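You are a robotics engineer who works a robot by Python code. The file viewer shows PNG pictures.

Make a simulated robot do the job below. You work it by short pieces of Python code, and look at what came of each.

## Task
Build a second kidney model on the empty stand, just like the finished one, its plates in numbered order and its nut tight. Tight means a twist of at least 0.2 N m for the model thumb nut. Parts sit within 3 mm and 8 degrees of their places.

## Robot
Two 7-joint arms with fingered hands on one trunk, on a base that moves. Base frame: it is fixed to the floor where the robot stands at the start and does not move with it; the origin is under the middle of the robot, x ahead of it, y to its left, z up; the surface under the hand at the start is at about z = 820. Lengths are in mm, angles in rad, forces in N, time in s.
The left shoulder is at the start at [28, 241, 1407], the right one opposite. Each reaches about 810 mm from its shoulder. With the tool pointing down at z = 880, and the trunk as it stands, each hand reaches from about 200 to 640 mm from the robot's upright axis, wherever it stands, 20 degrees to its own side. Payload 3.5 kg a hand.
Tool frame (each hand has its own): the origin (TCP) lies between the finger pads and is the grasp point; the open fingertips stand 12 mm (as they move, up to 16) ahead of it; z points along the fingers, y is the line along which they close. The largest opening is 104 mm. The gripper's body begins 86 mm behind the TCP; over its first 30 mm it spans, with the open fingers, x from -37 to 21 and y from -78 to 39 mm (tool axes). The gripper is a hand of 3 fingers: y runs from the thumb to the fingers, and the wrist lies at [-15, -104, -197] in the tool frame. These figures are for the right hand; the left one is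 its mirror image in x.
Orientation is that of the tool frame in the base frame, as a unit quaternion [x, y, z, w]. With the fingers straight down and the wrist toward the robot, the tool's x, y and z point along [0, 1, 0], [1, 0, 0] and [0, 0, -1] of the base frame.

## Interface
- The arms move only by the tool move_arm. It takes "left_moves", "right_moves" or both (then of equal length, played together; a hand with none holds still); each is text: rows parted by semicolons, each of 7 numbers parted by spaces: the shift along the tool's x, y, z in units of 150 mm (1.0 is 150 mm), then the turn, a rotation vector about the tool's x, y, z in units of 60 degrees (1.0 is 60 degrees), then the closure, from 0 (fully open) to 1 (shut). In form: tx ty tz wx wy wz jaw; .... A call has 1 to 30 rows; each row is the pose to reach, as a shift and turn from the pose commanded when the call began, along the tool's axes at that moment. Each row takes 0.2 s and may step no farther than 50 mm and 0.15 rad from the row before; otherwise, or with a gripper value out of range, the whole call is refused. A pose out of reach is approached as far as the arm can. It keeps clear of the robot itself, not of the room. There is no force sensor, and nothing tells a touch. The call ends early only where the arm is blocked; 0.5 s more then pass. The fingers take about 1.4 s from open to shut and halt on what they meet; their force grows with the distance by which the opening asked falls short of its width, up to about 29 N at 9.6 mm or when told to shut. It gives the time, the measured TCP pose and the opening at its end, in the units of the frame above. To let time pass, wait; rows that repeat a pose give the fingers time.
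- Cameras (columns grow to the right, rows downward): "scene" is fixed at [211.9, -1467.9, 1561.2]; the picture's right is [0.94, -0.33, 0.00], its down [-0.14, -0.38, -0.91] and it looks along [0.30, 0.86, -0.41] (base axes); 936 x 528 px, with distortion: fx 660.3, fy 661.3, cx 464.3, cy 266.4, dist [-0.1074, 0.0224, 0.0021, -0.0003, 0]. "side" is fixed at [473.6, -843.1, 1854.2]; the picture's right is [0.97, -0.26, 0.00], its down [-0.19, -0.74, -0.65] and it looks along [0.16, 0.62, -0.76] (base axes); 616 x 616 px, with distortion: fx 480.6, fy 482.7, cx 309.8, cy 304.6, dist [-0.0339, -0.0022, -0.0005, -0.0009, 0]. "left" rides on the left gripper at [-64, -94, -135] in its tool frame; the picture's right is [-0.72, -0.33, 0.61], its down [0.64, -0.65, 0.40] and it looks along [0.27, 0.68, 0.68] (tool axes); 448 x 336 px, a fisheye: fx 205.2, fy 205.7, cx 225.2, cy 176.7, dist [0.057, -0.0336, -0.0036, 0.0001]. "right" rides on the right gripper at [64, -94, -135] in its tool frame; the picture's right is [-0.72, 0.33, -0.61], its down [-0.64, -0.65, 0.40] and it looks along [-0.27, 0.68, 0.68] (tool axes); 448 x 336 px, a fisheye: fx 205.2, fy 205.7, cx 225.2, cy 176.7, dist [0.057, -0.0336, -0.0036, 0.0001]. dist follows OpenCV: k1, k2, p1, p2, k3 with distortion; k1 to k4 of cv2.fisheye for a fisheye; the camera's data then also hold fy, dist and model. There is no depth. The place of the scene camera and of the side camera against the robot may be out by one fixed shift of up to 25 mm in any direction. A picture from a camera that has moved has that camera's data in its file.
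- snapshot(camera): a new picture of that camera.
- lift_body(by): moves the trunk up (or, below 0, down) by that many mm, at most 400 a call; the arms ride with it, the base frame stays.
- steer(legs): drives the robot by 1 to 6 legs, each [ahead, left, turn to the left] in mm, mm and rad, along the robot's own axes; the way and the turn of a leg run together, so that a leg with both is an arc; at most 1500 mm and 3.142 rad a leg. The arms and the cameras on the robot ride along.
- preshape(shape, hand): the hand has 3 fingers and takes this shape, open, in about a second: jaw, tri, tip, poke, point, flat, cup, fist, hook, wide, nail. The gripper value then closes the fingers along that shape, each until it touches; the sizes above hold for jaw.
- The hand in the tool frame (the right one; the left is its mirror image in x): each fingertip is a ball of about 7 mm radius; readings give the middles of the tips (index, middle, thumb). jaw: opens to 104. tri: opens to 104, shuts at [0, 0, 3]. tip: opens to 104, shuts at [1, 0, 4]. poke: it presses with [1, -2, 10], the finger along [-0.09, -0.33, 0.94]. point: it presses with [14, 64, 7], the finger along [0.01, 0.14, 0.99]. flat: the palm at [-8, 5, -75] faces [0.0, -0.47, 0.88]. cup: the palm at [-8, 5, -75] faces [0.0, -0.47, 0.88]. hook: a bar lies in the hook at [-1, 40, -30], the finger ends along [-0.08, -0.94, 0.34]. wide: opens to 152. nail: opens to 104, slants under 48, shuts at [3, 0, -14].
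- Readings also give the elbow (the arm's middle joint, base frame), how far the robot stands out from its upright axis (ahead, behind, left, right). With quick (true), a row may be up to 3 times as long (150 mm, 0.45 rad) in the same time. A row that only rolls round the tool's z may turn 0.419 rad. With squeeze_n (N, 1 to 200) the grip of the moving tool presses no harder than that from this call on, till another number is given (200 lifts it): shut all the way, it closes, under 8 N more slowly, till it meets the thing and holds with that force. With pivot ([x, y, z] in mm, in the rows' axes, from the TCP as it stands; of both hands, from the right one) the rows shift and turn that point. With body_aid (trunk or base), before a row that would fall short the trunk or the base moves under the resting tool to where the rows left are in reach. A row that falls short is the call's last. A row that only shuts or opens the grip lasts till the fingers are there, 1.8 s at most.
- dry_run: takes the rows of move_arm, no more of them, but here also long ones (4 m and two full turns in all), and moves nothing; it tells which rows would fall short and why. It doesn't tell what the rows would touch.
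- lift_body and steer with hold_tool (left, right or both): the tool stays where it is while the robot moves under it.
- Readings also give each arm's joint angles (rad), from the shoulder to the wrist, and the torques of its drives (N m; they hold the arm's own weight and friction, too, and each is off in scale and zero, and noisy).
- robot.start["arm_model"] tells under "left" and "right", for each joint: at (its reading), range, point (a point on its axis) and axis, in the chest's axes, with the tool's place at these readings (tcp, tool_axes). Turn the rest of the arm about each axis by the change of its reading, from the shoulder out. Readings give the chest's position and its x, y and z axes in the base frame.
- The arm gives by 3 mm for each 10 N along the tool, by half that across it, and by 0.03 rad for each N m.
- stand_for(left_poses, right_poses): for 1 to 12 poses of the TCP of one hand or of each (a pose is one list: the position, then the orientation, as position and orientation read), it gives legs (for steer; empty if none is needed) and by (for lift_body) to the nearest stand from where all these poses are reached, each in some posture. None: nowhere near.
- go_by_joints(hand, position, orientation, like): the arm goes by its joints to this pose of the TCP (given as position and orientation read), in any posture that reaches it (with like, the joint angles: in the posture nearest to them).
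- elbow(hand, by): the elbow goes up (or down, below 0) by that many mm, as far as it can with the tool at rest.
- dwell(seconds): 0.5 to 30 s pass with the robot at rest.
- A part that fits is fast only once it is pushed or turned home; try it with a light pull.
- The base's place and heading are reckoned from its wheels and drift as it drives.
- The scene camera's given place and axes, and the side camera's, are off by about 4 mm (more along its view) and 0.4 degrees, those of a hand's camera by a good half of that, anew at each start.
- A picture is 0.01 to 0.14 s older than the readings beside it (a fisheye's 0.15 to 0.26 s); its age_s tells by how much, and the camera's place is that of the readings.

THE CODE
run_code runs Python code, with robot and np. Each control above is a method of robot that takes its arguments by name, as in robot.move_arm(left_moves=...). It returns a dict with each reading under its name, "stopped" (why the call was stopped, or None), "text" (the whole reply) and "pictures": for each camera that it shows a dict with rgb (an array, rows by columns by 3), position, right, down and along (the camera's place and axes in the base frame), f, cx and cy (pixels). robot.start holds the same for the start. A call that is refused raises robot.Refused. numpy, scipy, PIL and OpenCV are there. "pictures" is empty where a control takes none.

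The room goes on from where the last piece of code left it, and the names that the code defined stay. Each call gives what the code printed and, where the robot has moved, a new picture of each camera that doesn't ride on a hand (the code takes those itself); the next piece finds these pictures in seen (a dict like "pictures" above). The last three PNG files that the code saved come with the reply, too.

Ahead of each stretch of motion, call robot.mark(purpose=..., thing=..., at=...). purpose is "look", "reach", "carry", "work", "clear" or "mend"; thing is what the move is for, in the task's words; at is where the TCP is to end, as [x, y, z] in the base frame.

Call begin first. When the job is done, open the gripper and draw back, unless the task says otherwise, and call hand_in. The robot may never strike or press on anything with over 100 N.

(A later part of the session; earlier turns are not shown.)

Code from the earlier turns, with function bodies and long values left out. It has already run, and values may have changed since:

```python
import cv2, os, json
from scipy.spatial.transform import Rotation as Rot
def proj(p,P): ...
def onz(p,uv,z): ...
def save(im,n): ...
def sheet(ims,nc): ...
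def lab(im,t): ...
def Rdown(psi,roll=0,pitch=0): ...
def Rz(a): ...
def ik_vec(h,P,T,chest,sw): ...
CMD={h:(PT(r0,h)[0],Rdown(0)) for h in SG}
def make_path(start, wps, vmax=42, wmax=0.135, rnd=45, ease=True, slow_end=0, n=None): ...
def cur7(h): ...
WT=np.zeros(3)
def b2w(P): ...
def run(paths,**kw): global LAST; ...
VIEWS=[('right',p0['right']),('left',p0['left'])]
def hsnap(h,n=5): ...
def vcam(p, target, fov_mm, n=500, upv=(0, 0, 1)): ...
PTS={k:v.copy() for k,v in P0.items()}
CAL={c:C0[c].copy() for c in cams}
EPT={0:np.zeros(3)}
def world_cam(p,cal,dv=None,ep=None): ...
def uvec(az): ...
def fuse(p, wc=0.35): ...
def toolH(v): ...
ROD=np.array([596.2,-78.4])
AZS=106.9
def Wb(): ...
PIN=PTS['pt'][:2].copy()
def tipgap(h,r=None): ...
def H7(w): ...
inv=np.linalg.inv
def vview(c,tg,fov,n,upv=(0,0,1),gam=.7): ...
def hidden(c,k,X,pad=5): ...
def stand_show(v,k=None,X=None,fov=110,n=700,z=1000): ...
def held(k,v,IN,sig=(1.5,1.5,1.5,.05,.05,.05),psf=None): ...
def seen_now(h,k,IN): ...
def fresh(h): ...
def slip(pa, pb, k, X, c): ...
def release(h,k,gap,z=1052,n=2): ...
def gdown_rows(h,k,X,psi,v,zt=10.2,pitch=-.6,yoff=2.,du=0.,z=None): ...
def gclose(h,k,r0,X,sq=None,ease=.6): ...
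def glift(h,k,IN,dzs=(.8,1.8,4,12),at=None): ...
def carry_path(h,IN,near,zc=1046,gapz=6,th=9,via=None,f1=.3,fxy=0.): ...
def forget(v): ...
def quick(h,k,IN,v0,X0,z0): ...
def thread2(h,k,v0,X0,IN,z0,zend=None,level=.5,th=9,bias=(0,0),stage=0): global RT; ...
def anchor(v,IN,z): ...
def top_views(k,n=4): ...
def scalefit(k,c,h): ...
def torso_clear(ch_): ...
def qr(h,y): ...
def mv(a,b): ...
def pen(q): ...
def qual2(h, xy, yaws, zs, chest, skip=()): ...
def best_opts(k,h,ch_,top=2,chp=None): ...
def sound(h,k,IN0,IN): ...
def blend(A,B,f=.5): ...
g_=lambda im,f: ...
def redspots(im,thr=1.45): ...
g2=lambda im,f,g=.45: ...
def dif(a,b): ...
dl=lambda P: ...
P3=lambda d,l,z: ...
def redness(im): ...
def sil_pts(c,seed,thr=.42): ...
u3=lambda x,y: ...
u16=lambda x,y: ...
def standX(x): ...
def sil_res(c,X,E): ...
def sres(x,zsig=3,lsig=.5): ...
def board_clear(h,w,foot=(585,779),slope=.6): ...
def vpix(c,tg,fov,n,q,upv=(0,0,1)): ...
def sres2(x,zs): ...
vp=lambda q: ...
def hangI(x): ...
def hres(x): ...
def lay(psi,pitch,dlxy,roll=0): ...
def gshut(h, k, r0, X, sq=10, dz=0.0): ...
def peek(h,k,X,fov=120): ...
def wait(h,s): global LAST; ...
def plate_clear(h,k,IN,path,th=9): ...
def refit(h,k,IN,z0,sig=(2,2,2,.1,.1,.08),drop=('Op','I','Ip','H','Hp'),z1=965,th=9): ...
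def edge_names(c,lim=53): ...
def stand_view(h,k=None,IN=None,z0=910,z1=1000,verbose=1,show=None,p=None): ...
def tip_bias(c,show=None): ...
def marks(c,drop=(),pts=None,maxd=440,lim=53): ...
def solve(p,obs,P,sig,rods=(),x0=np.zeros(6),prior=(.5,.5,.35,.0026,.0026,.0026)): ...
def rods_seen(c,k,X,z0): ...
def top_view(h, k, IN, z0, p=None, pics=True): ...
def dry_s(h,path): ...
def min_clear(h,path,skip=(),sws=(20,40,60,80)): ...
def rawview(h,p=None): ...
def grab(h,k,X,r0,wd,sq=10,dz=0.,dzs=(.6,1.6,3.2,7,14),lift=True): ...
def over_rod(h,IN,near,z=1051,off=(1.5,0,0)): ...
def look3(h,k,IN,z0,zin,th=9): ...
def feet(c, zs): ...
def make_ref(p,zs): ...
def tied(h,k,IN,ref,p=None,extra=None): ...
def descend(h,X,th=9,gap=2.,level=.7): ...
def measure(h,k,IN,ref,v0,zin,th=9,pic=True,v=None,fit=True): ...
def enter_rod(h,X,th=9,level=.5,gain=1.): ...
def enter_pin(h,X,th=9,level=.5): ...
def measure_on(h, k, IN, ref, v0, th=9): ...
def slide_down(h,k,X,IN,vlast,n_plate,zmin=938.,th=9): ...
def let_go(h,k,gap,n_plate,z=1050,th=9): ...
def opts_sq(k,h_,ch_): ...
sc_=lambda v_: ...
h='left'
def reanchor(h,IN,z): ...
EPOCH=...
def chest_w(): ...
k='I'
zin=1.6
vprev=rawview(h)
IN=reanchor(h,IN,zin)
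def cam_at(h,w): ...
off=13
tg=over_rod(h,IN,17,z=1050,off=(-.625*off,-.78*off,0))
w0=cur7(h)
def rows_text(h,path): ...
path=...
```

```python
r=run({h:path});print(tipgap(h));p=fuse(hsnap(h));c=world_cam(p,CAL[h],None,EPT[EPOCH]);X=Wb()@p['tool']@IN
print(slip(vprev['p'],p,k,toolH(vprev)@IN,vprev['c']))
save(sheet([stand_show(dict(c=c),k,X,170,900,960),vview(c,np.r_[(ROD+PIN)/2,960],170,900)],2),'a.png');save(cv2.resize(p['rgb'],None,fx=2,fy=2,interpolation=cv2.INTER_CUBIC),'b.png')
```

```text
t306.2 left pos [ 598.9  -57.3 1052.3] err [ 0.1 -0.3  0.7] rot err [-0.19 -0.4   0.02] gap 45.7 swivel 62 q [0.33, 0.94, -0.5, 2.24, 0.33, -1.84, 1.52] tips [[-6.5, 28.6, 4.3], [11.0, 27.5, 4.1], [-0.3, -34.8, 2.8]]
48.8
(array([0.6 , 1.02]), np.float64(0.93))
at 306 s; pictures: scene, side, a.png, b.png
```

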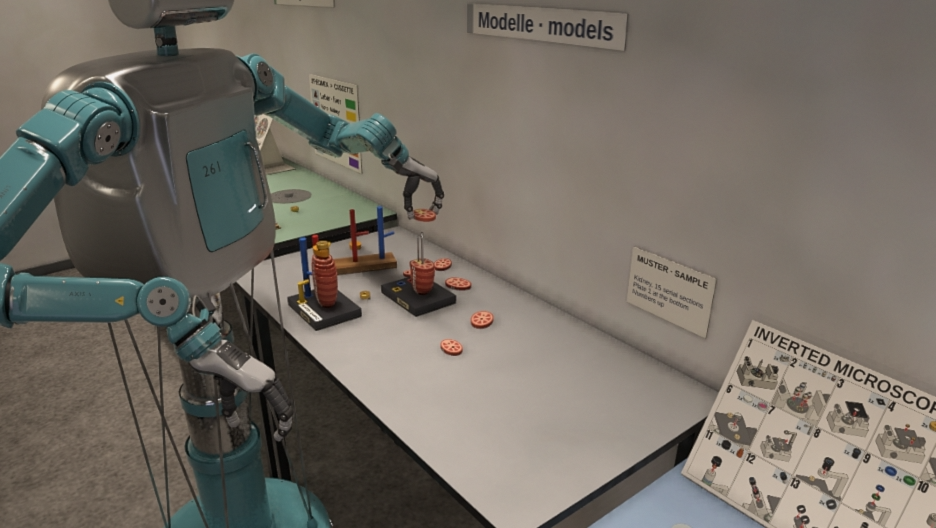

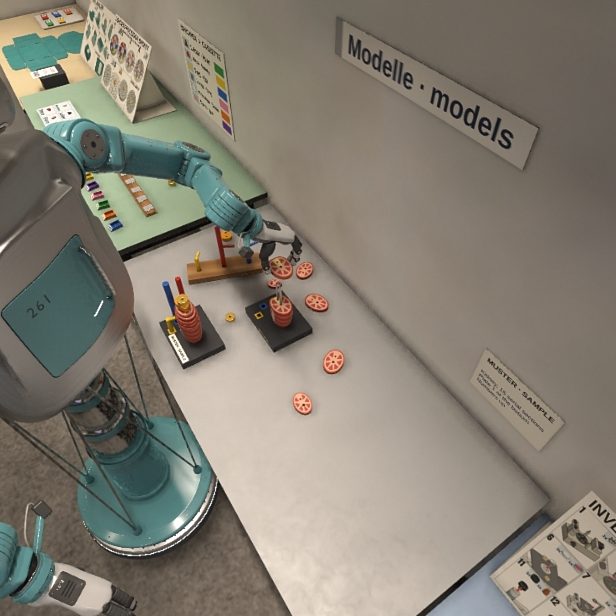

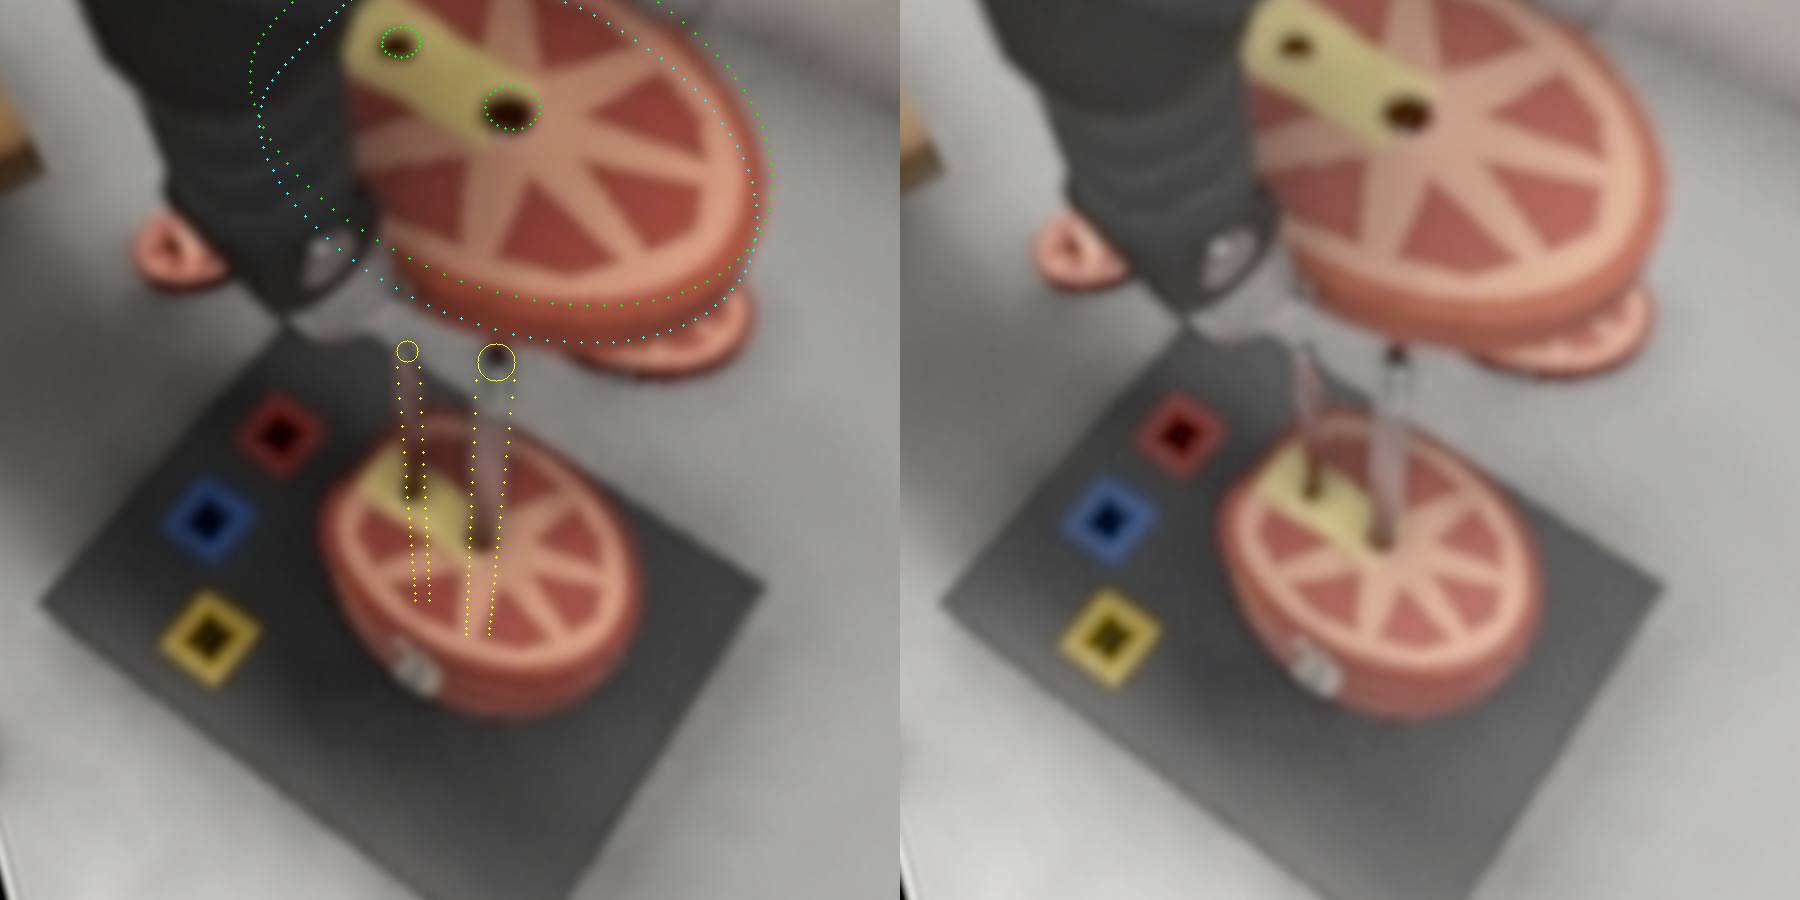

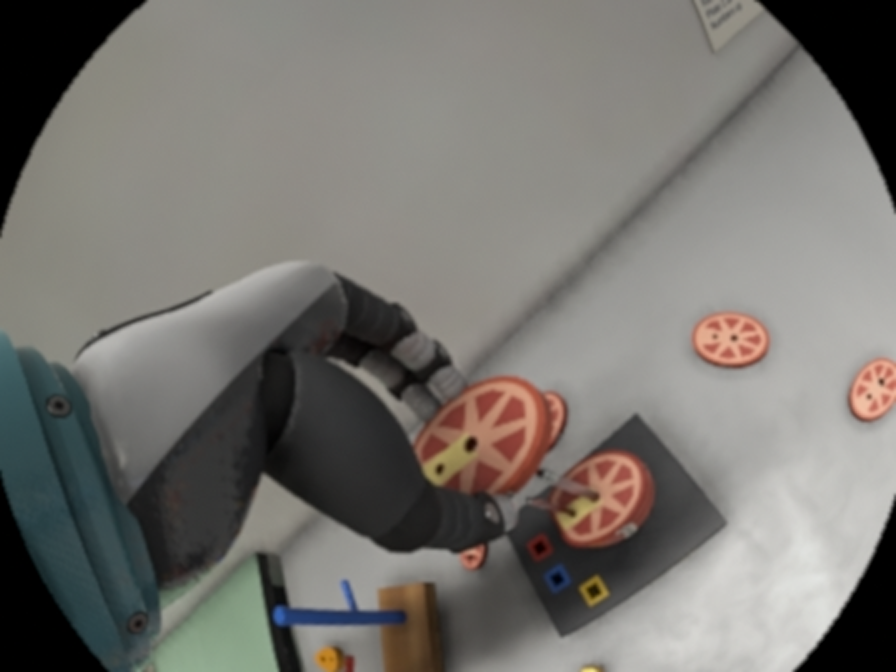

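```python
v=top_view(h,k,IN,933,p=p);X,IN2=held(k,v,IN);X,IN2=anchor(v,IN2,zin)
ft=feet(v['c'],925.5);print({n:(onz(v['c'],q,925.5)[:2]-(ROD if n=='rf' else PIN)).round(2) for n,q in ft.items()})
save(sheet([stand_show(v,k,X,70,800,975),vview(v['c'],np.r_[(ROD+PIN)/2,975],70,800),np.vstack(v['sh'])],3)[:,:1900],'a.png')
print(v['obs'].keys())
```

```text
rt [ 0.15 -0.42] misfit 0.81 
pt [0.7  0.01] misfit 0.85 
dv [ 0.35 -0.32  0.03] [-0.06 -0.07 -0.4 ] {'B': [-1.6, -0.3], 'Bp': [-1.6, -0.1], 'G': [0.1, 1.1], 'bs': [0.3, 0.5], 'rs': [0.1, 0.6]} n 6 0
shift [ 0.24  0.92 -0.52] +- [0.17 0.26 0.39] turn [-0.33 -0.8  -0.48] +- [0.33 0.34 0.21] rms [(2330, 0.28)]
in hand [-2.14 -2.61  2.11] tilt in hand [-1.1 -0.1] | hole - rod [7.41 9.59] z top 1049.9 turn [ 0.66 -0.41 -0.91] tool-cmd [ 0.16 -0.44  0.39]
anchored [-2.38 -2.95  1.6 ] hole - rod [7.15 9.27]
{'rf': array([0.56, 0.93]), 'pf': array([0.7 , 1.19])}
dict_keys(['B', 'Bp', 'G', 'ys', 'bs', 'rs'])
at 306 s; pictures: a.png
```

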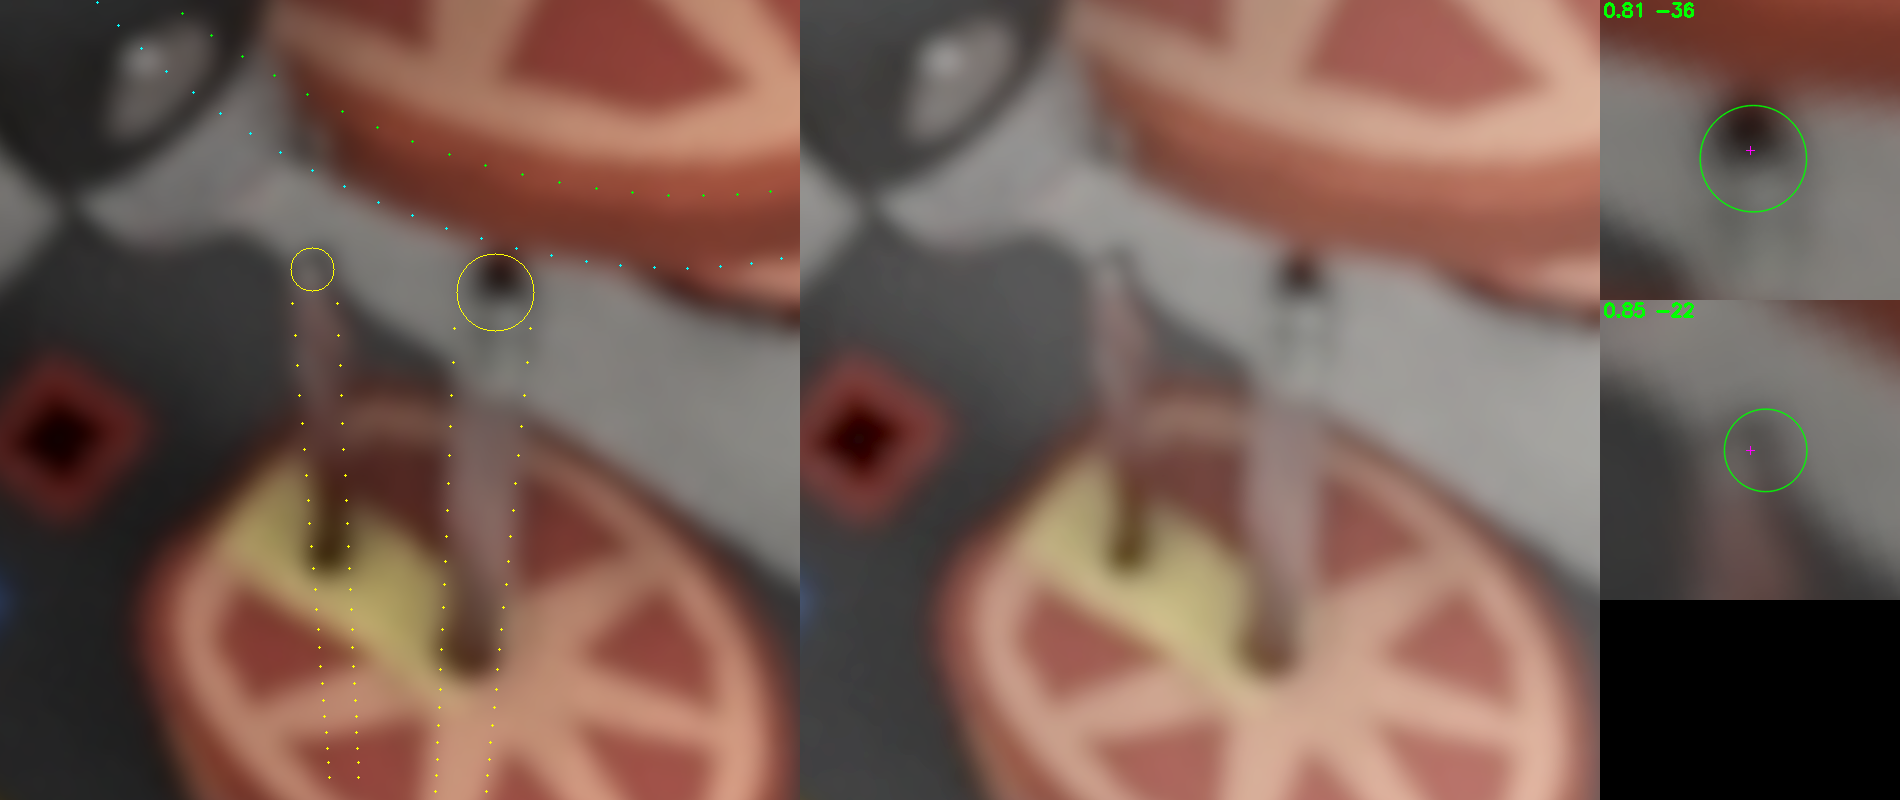

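```python
def side_obs(c,n,z,lat):
    P=np.r_[PTS[n][:2],z];a=P-c['position'];rt_=np.cross(a,[0,0,1]);rt_/=np.linalg.norm(rt_);q=proj(c,P+rt_*lat);d=proj(c,P+[0,0,1])-proj(c,P);nr=np.array([-d[1],d[0]]);return (n,z,q,nr/np.linalg.norm(nr))
def ref_from(v,zs,rods=(),sig=.5):
    obs={n:q for n,q in v['obs'].items()};u=solve(v['p'],obs,PTS,{'*':sig,'rt':.2,'pt':.2},list(rods));obs.update(feet(u['c'],zs));P=dict(PTS,rf=np.r_[ROD,zs],pf=np.r_[PIN,zs])
    u['P']={n:(onz(u['c'],q,P[n][2]) if n not in('rt','pt') else P[n].copy()) for n,q in obs.items()};u['P'].update(rt=PTS['rt'].copy(),pt=PTS['pt'].copy());u['zs']=zs
    print('feet',(u['P']['rf'][:2]-ROD).round(2),(u['P']['pf'][:2]-PIN).round(2));return u
REF=ref_from(v,925.5,[side_obs(v['c'],'rt',z_,.35) for z_ in(996,1000,1004,1005)])
v,X,IN,s=measure(h,k,IN2,REF,v,zin,v=REF,pic=False)
r=descend(h,X,gap=2.5);v1=v
v,X,IN,s=measure(h,k,IN,REF,v1,zin)
```

```text
dv [ 0.08 -0.09  0.03] [-0.09 -0.1  -0.37] {'B': [-1.7, -0.2], 'Bp': [-1.6, -0.0], 'G': [0.1, 1.2], 'bs': [0.2, 0.6], 'rs': [0.1, 0.7]} n 6 4
feet [0.34 1.07] [0.49 1.34]
in hand [-2.38 -2.95  1.6 ] fit z 2.1 tilt [-1.1 -0.1]
slip (array([0., 0.]), np.float64(1.0)) hole - rod [ 6.95  9.58 33.69] pin hole - pin [ 7.23  9.62 50.51] turn [ 0.6 -0.4 -0.9] tool-cmd [-0.1 -0.2  0.4]
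t307.5 left pos [ 591.6  -67.2 1020. ] err [-0.3 -0.7 -0.4] rot err [-0.07 -0.17 -0.14] gap 45.7 swivel 61 q [0.3, 0.89, -0.55, 2.18, 0.25, -1.8, 1.55] tips [[-6.5, 28.6, 4.3], [11.0, 27.5, 4.1], [-0.3, -34.8, 2.8]]
dv [0.52 1.47 0.59] [-0.08 -0.1   0.63] {'bs': [-0.2, -0.5], 'rs': [-0.2, -0.4], 'rf': [0.3, 1.1]} n 7 0
in hand [-2.39 -2.95  1.6 ] fit z 2.1 tilt [-1.2 -0.1]
slip (array([0.  , 0.04]), np.float64(1.0)) hole - rod [0.26 0.57 2.27] pin hole - pin [-0.03  0.43 19.06] turn [ 0.4 -0.   1. ] tool-cmd [0.1 0.3 0.1]
at 308 s; pictures: scene, side, a.png
```

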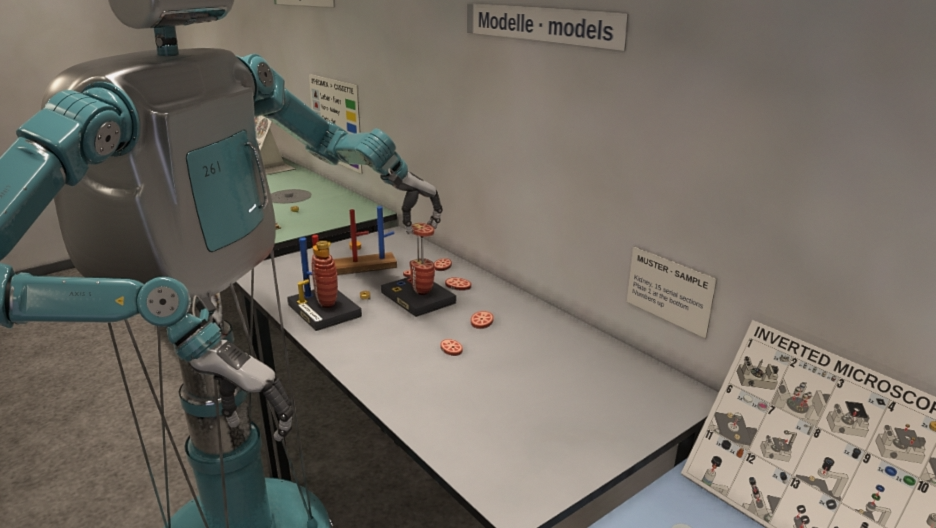

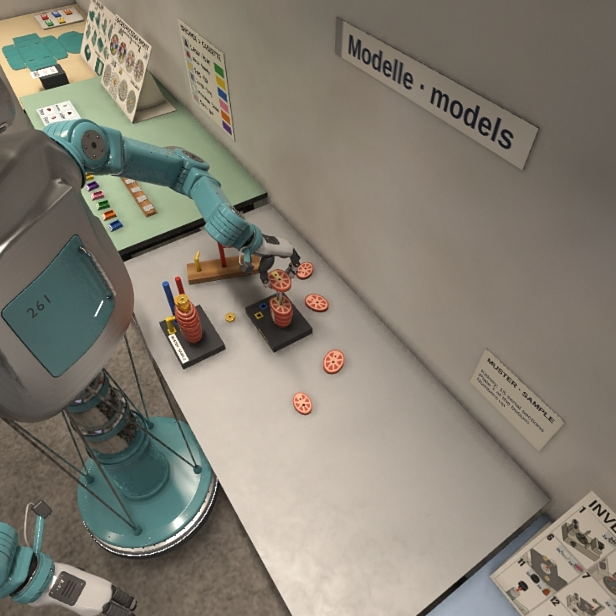

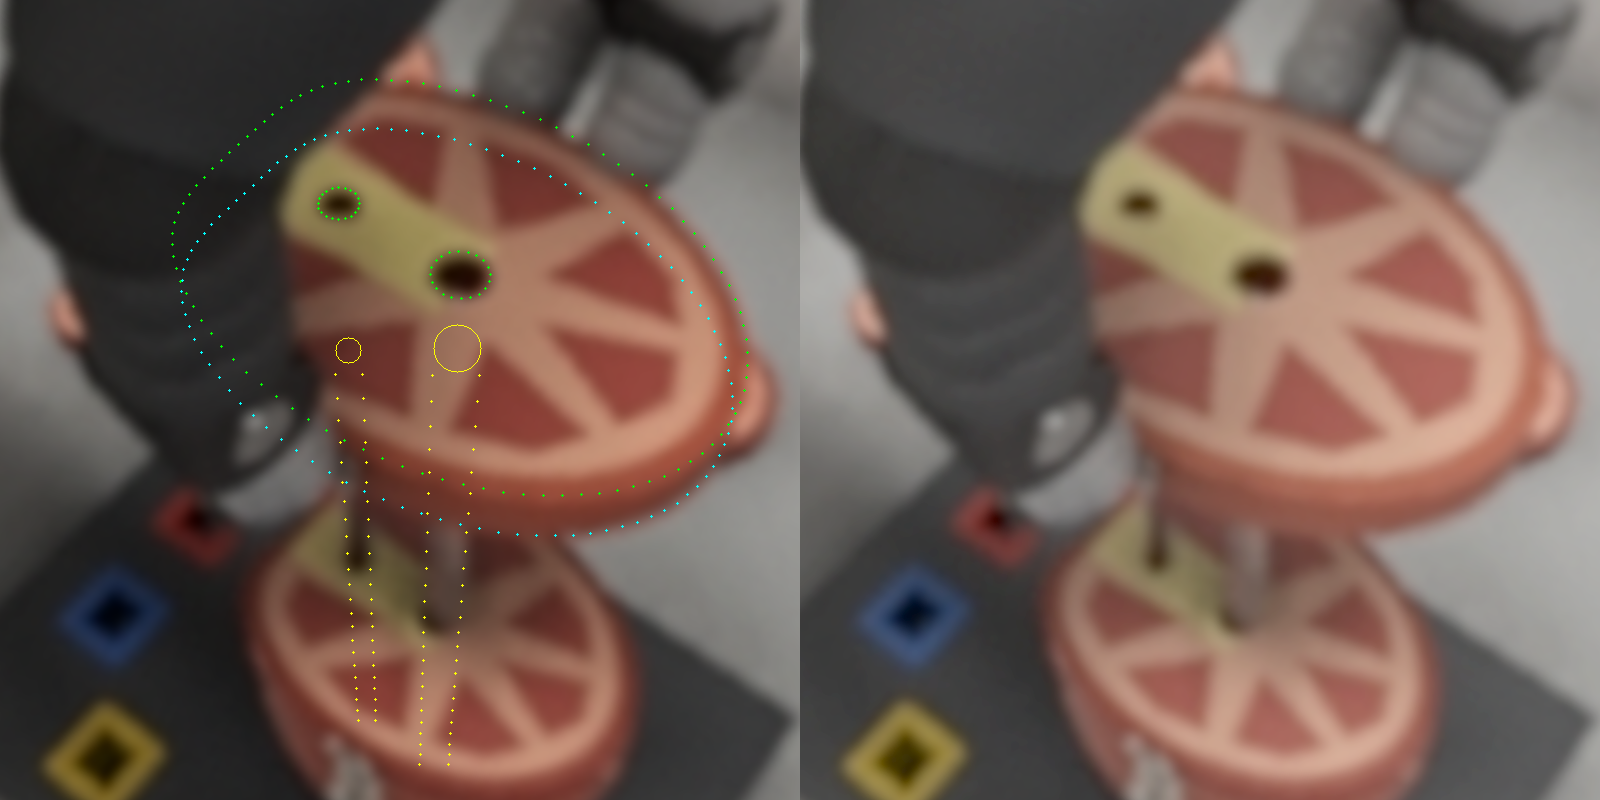

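```python
ims=[]
for u in(REF,v):
    for n in('B','ys','rs','rf'):
        P=REF['P'][n];c=u['c'];im=vview(c,P,50,360)
        for m_,q in u['obs'].items():
            if m_ in REF['P']:
                Pq=onz(c,q,REF['P'][m_][2]);vc=vcam(c,P,50,360) if False else None
        ims.append(lab(im,n))
save(sheet(ims,4),'a.png')
print({n:(onz(v['c'],q,REF['P'][n][2])-REF['P'][n]).round(2)[:2] for n,q in v['obs'].items()})
c0=world_cam(v['p'],CAL[h],REF['dv'],EPT[EPOCH]);print({n:(onz(c0,q,REF['P'][n][2])-REF['P'][n]).round(2)[:2] for n,q in v['obs'].items()})
print({n:(REF['P'][n]-PTS[n]).round(2)[:2] for n in REF['P'] if n in PTS})
```

```text
{'B': array([-0.6 , -0.27]), 'Bp': array([-0.4 , -0.15]), 'ys': array([0.04, 0.25]), 'bs': array([0.82, 0.31]), 'rs': array([0.75, 0.33]), 'rf': array([-1.38, -0.1 ]), 'pf': array([ 0.06, -0.25])}
{'B': array([-3.73, -2.81]), 'Bp': array([-3.28, -2.9 ]), 'ys': array([0.43, 0.12]), 'bs': array([ 1.69, -0.19]), 'rs': array([ 1.73, -0.72]), 'rf': array([-1.88, -1.15]), 'pf': array([-0.14, -1.28])}
{'B': array([1.92, 2.48]), 'Bp': array([1.53, 2.61]), 'G': array([-2.44,  0.22]), 'ys': array([ 0.04, -0.48]), 'bs': array([-1.12, -0.21]), 'rs': array([-1.27,  0.07]), 'rt': array([0., 0.]), 'pt': array([0., 0.])}
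at 308 s; pictures: a.png
```

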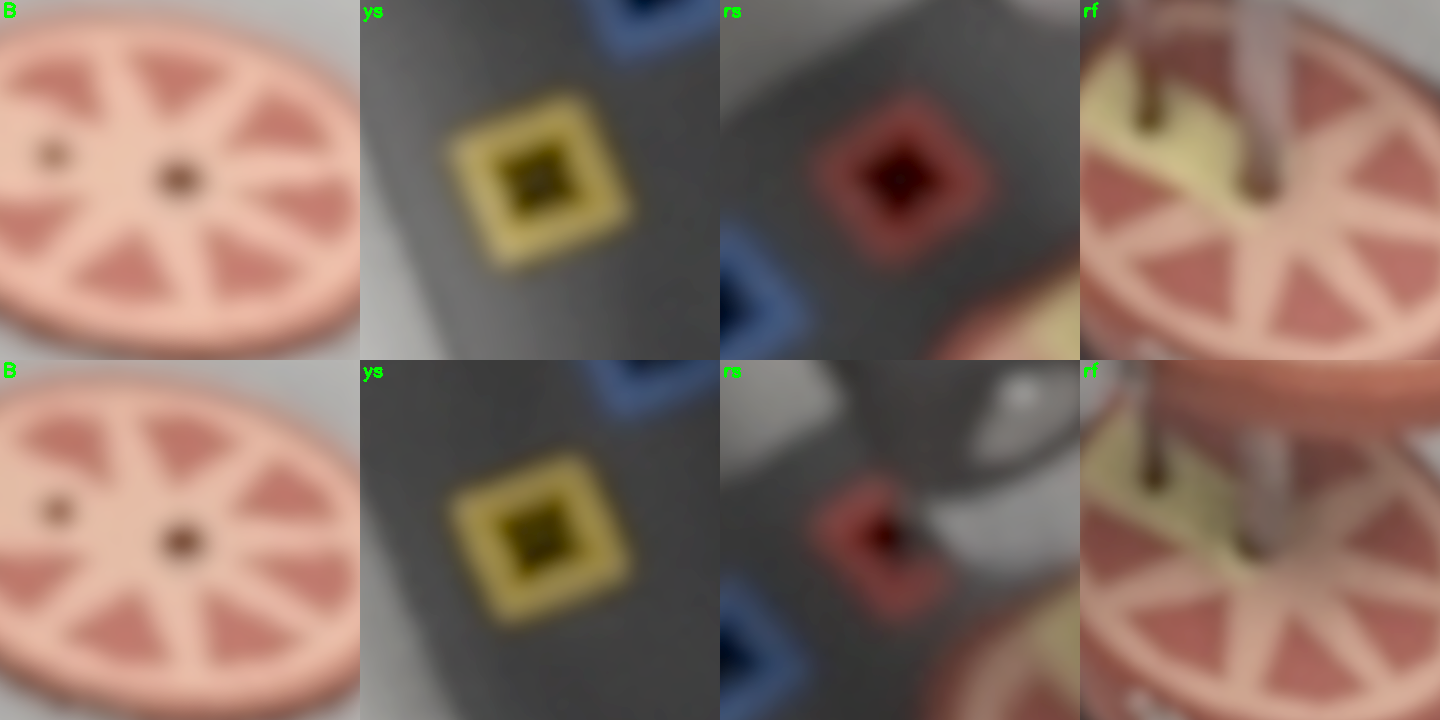

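```python
def ref_from(v,zs,rods=(),sig=.35,prior=(1.,1.,.4,.0026,.0026,.015)):
    obs={n:q for n,q in v['obs'].items() if n not in('rf','pf')};u=solve(v['p'],obs,PTS,{'*':sig,'rt':.2,'pt':.2},list(rods),prior=prior);obs.update(feet(u['c'],zs));P=dict(PTS,rf=np.r_[ROD,zs],pf=np.r_[PIN,zs])
    u['P']={n:(onz(u['c'],q,P[n][2]) if n not in('rt','pt') else P[n].copy()) for n,q in obs.items()};u['P'].update(rt=PTS['rt'].copy(),pt=PTS['pt'].copy());u['zs']=zs
    print('feet',(u['P']['rf'][:2]-ROD).round(2),(u['P']['pf'][:2]-PIN).round(2));return u
so=[side_obs(REF['c'],'rt',z_,.05) for z_ in(996,1000,1004,1005)]
REF0=REF;REF=ref_from(REF0,925.5,so)
def tied2(v,ref,drop=(),prior=(.6,.6,.45,.0026,.0026,.0035),rods=()):
    return solve(v['p'],{n:q for n,q in v['obs'].items() if n not in drop},ref['P'],{'*':.22,'rf':.35,'pf':.25},rods,prior=prior)
for drop in((),('rs','rf'),('rs','rf','pf')):
    u=tied2(v,REF,drop);measure(h,k,IN,REF,v,zin,v=u,pic=False)
u=solve(v['p'],{n:q for n,q in v['obs'].items() if n not in('rs','rf','pf')},PTS,{'*':.4});measure(h,k,IN,REF,v,zin,v=u,pic=False);
u=rawview(h,v['p']);measure(h,k,IN,REF,v,zin,v=u,pic=False);
```

```text
dv [-0.03 -0.84  0.21] [-0.17 -0.09 -1.23] {} n 6 4
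feet [0.22 0.86] [0.63 1.22]
dv [0.51 0.64 0.67] [-0.11 -0.01  0.03] {'rf': [0.5, 1.0]} n 7 0
in hand [-2.39 -2.95  1.6 ] fit z 2.1 tilt [-1.2 -0.1]
slip (array([0., 0.]), np.float64(1.0)) hole - rod [0.25 0.14 2.41] pin hole - pin [ 0.15  0.06 19.2 ] turn [0.4 0.  0.4] tool-cmd [ 0.2 -0.1  0.3]
dv [0.29 0.55 0.63] [-0.08 -0.08  0.01] {} n 5 0
in hand [-2.39 -2.95  1.6 ] fit z 2.1 tilt [-1.2 -0.1]
slip (array([0., 0.]), np.float64(1.0)) hole - rod [0.08 0.08 2.33] pin hole - pin [-0.02  0.   19.13] turn [ 0.4 -0.   0.4] tool-cmd [-0.  -0.2  0.2]
dv [0.32 0.23 0.52] [-0.02 -0.08  0.03] {} n 4 0
in hand [-2.39 -2.95  1.6 ] fit z 2.1 tilt [-1.2 -0.1]
slip (array([0., 0.]), np.float64(1.0)) hole - rod [ 0.1  -0.22  2.23] pin hole - pin [-0.01 -0.3  19.04] turn [ 0.5 -0.   0.4] tool-cmd [-0.  -0.5  0.1]
dv [0.23 0.08 0.27] [-0.03 -0.09  0.02] {'Bp': [-0.1, 0.5]} n 4 0
in hand [-2.39 -2.95  1.6 ] fit z 2.1 tilt [-1.2 -0.1]
slip (array([0., 0.]), np.float64(1.0)) hole - rod [ 0.02 -0.36  1.97] pin hole - pin [-0.09 -0.44 18.78] turn [ 0.4 -0.   0.4] tool-cmd [-0.1 -0.6 -0.2]
in hand [-2.39 -2.95  1.6 ] fit z 2.1 tilt [-1.2 -0.1]
slip (array([0., 0.]), np.float64(1.0)) hole - rod [-0.27 -0.41  1.77] pin hole - pin [-0.36 -0.49 18.59] turn [0.5 0.1 0.4] tool-cmd [-0.4 -0.7 -0.4]
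at 308 s; pictures: none, as the robot has not moved
```

```python
def tied(h,k,IN,ref,p=None,extra=None):
    p=p or fuse(hsnap(h));c=world_cam(p,CAL[h],None,EPT[EPOCH]);X=Wb()@p['tool']@IN;PTS.update(rf=ref['P']['rf'],pf=ref['P']['pf']);hid=hidden(c,k,X,5 if True else 0);PTS.pop('rf');PTS.pop('pf')
    hid=hid+list(ref.get('skip',()))
    obs={n:q for n,q in marks(c,hid).items() if n in ref['P']};obs.update({n:q for n,q in feet(c,ref['zs']).items() if n not in hid});sig={'*':.22,'rf':.35,'pf':.25,'pt':.25};obs.update(extra or {})
    return solve(p,obs,ref['P'],sig,rods_seen(c,k,X,ref['zs']+8),prior=(.6,.6,.45,.0026,.0026,.0035))
u=tied2(v,REF,('rs','rf'));v,X,IN,s=measure(h,k,IN,REF,v,zin,v=u,pic=False);REF['skip']=('rs','rf')
F=enter_rod(h,X,gain=.7);v1=v
v,X,IN,s=measure(h,k,IN,REF,v1,zin)
```

```text
dv [0.29 0.55 0.63] [-0.08 -0.08  0.01] {} n 5 0
in hand [-2.39 -2.95  1.6 ] fit z 2.1 tilt [-1.2 -0.1]
slip (array([0., 0.]), np.float64(1.0)) hole - rod [0.08 0.08 2.33] pin hole - pin [-0.02  0.   19.13] turn [ 0.4 -0.   0.4] tool-cmd [-0.  -0.2  0.2]
t308.8 left pos [ 592.2  -64.6 1013.1] err [ 0.3  1.9 -0.7] rot err [ 0.03 -0.11 -0.34] gap 45.7 swivel 61 q [0.29, 0.89, -0.56, 2.17, 0.25, -1.78, 1.55] tips [[-5.2, 28.9, 4.6], [10.9, 28.1, 3.3], [-1.4, -33.9, 2.7]]
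force [-1.  -0.9  0.1]
dv [0.2  0.21 1.1 ] [-0.14 -0.12 -0.07] {'Bp': [-0.2, 0.5], 'bs': [0.2, -0.4]} n 5 0
in hand [-2.74 -2.51  1.6 ] fit z 2.2 tilt [-1.3  0.2]
slip (array([ 0.11, -0.72]), np.float64(0.96)) hole - rod [ 0.58  0.56 -3.62] pin hole - pin [ 0.17  0.37 13.16] turn [0.2 0.3 1.4] tool-cmd [0.1 0.5 0.8]
at 309 s; pictures: scene, side, a.png
```

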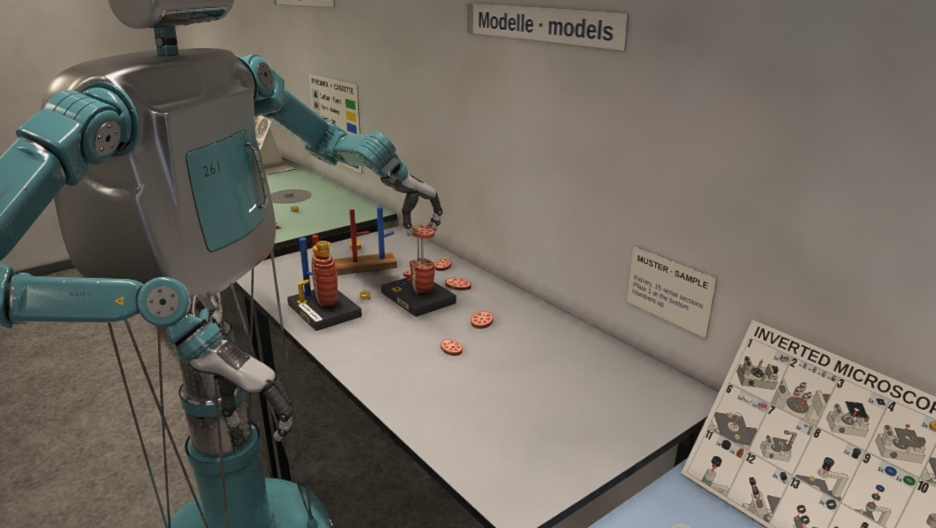

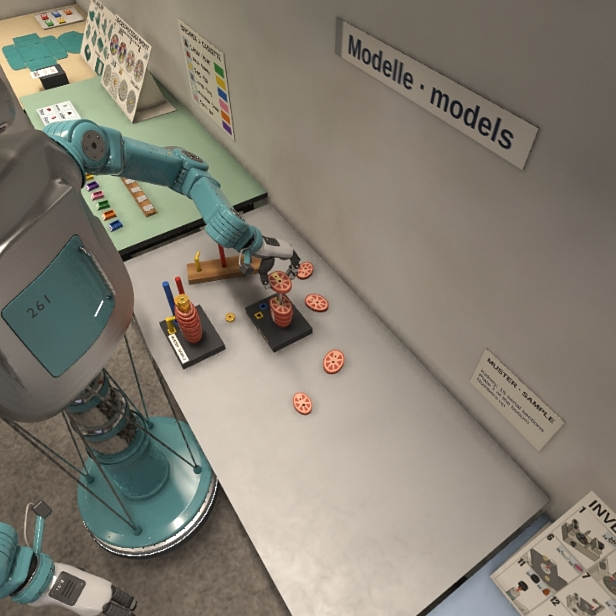

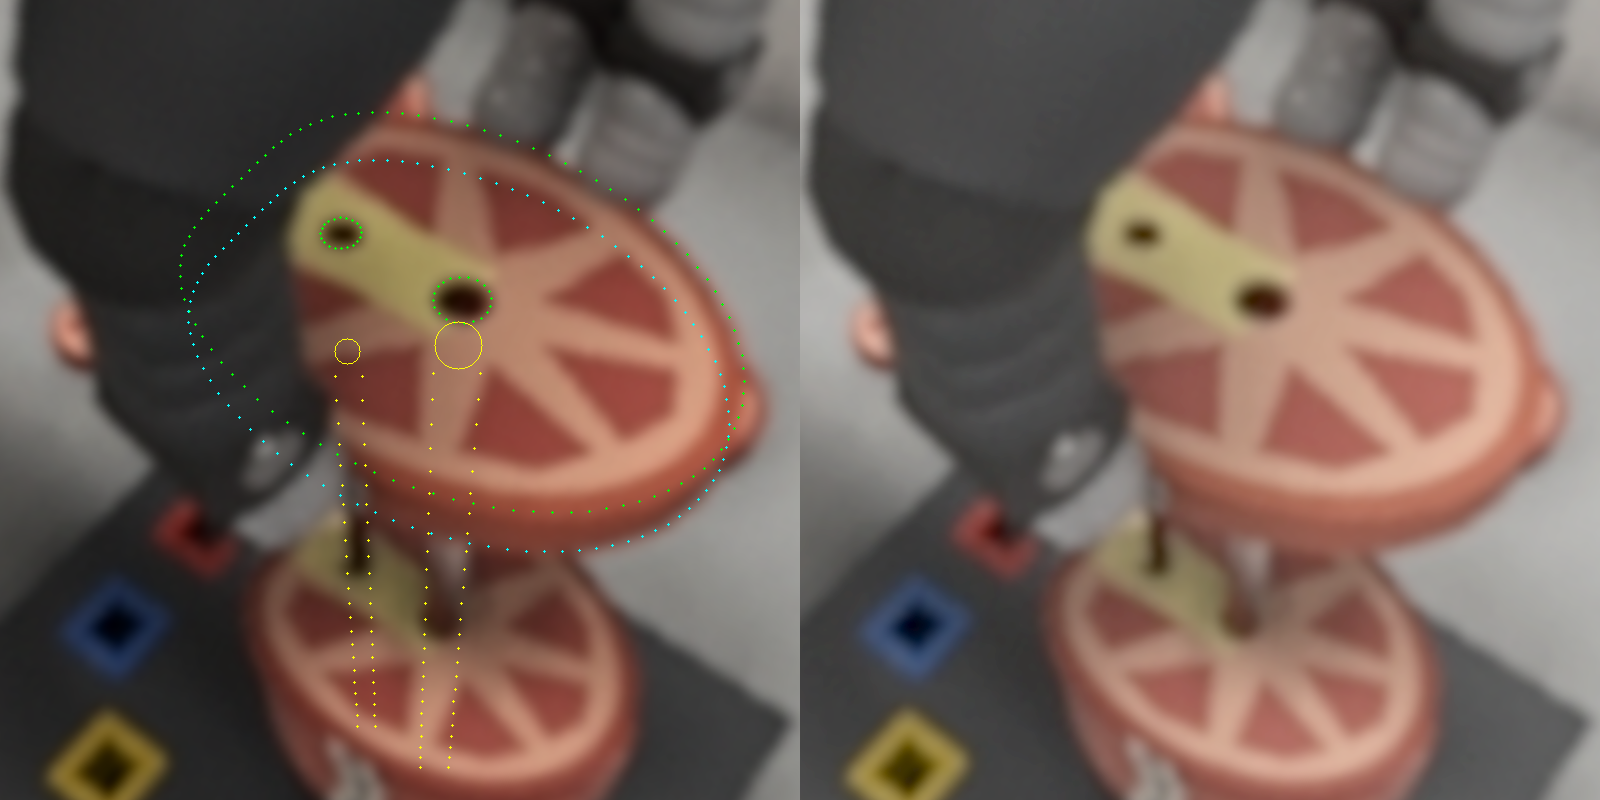

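```python
F=enter_pin(h,X);v1=v
v,X,IN,s=measure_on(h,k,IN,REF,v1)
```

```text
t310.2 left pos [591.8 -68.  996.2] err [ 0.2 -1.2 -0.1] rot err [ 0.08 -0.03  0.19] gap 46.5 swivel 62 q [0.26, 0.88, -0.58, 2.14, 0.22, -1.72, 1.55] tips [[-6.2, 28.9, 3.9], [10.9, 28.1, 3.3], [0.3, -33.5, 3.2]]
force [ 0.9  0.8 -0.1]
dv [0.29 0.56 0.76] [ 0.03 -0.07  0.03] {} n 4 0
slip (array([-0.5 ,  0.62]), np.float64(0.86)) in hand [-1.85 -2.33  2.05] [ 0.3 -0.1] hole bottom - rod [  0.19   0.51 986.47] pin [ 0.53  0.57 -4.9 ] turn [-1.1 -0.4 -1.1] tool-cmd [0.  0.1 1.2]
at 310 s; pictures: scene, side, a.png
```

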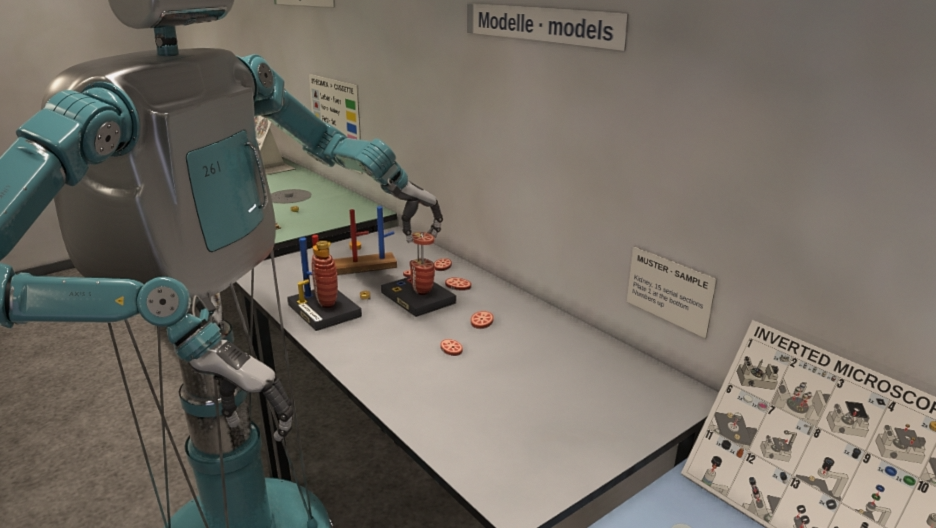

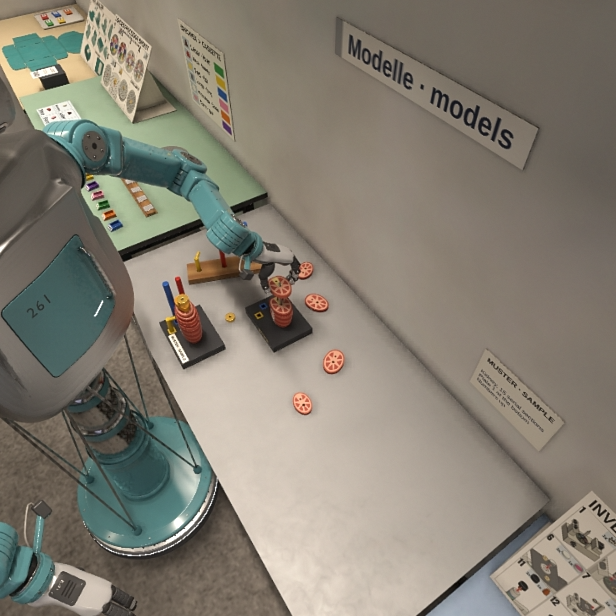

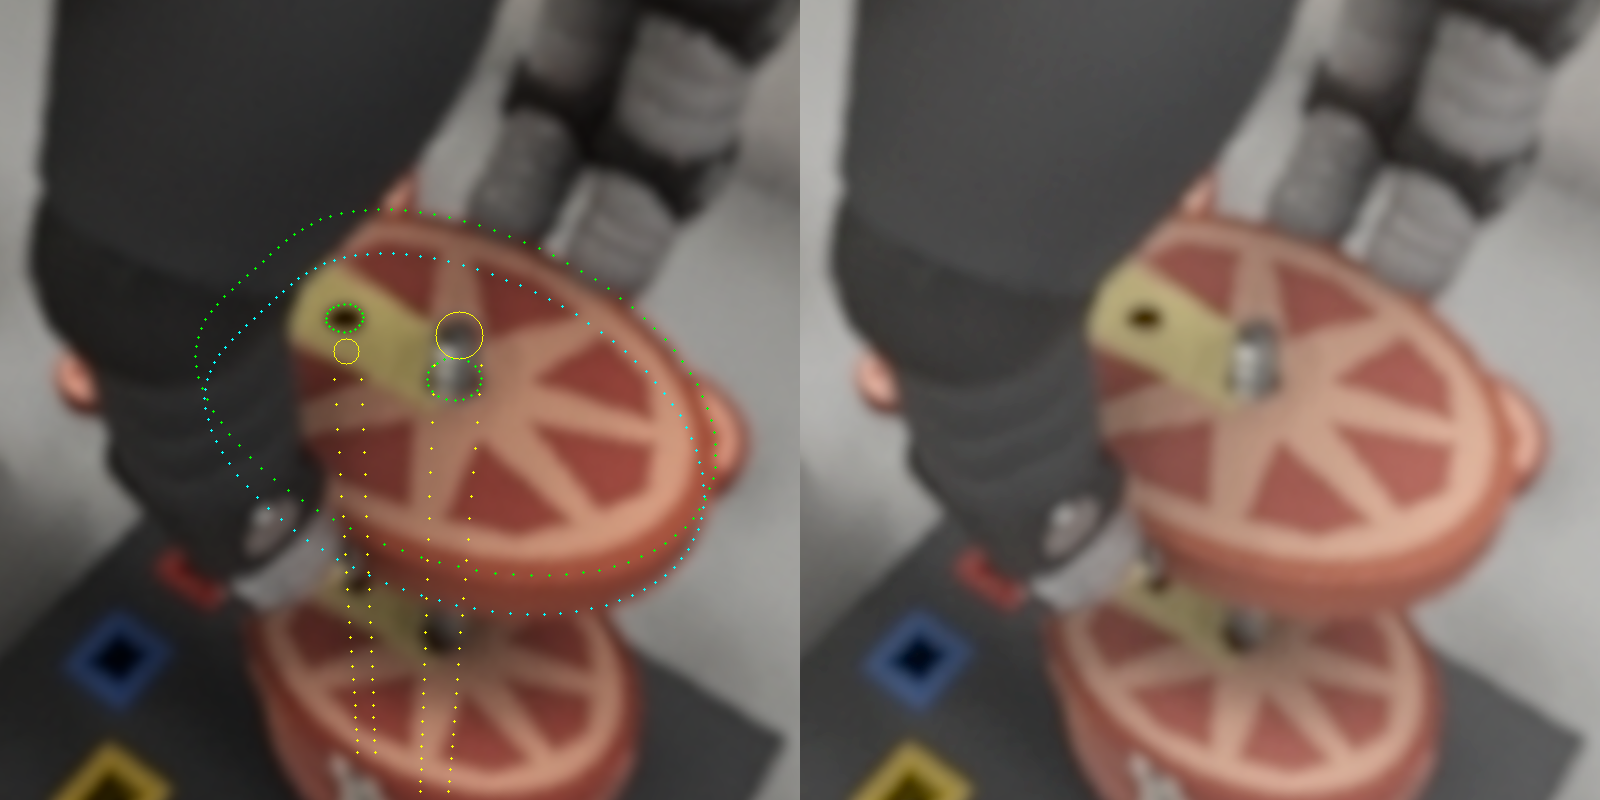

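```python
ok=slide_down(h,k,X,IN,v,10);plow=VIEWS[-1][1]
if ok:
    p10=let_go(h,k,69,10,z=1035)
    c=world_cam(plow,CAL[h],None,EPT[EPOCH]);Pl=np.r_[ROD+uvec(AZS+90)[:2]*25,895];save(vview(c,Pl,110,900),'b.png')
```

```text
t311.5 left pos [590.8 -67.2 939.2] err [-0.8 -0.4  1.2] rot err [0.31 0.08 0.1 ] gap 46.0 swivel 62 q [0.21, 0.84, -0.65, 2.0, 0.12, -1.57, 1.59] tips [[-6.2, 28.9, 3.9], [10.9, 28.1, 3.3], [-1.2, -34.2, 3.1]]
force [ 1.   0.2 -1. ] slip (array([ 0.26, -0.69]), np.float64(0.86))
t314.4 left pos [ 590.7  -66.5 1034.9] err [-0.9  0.3 -0.1] rot err [ 0.09 -0.07 -0.22] gap 68.3 swivel 61 q [0.33, 0.91, -0.55, 2.22, 0.29, -1.83, 1.52] tips [[-6.2, 41.2, 3.6], [10.2, 41.9, 3.7], [-0.5, -43.8, 3.4]]
at 314 s; pictures: scene, side, a.png, b.png
```

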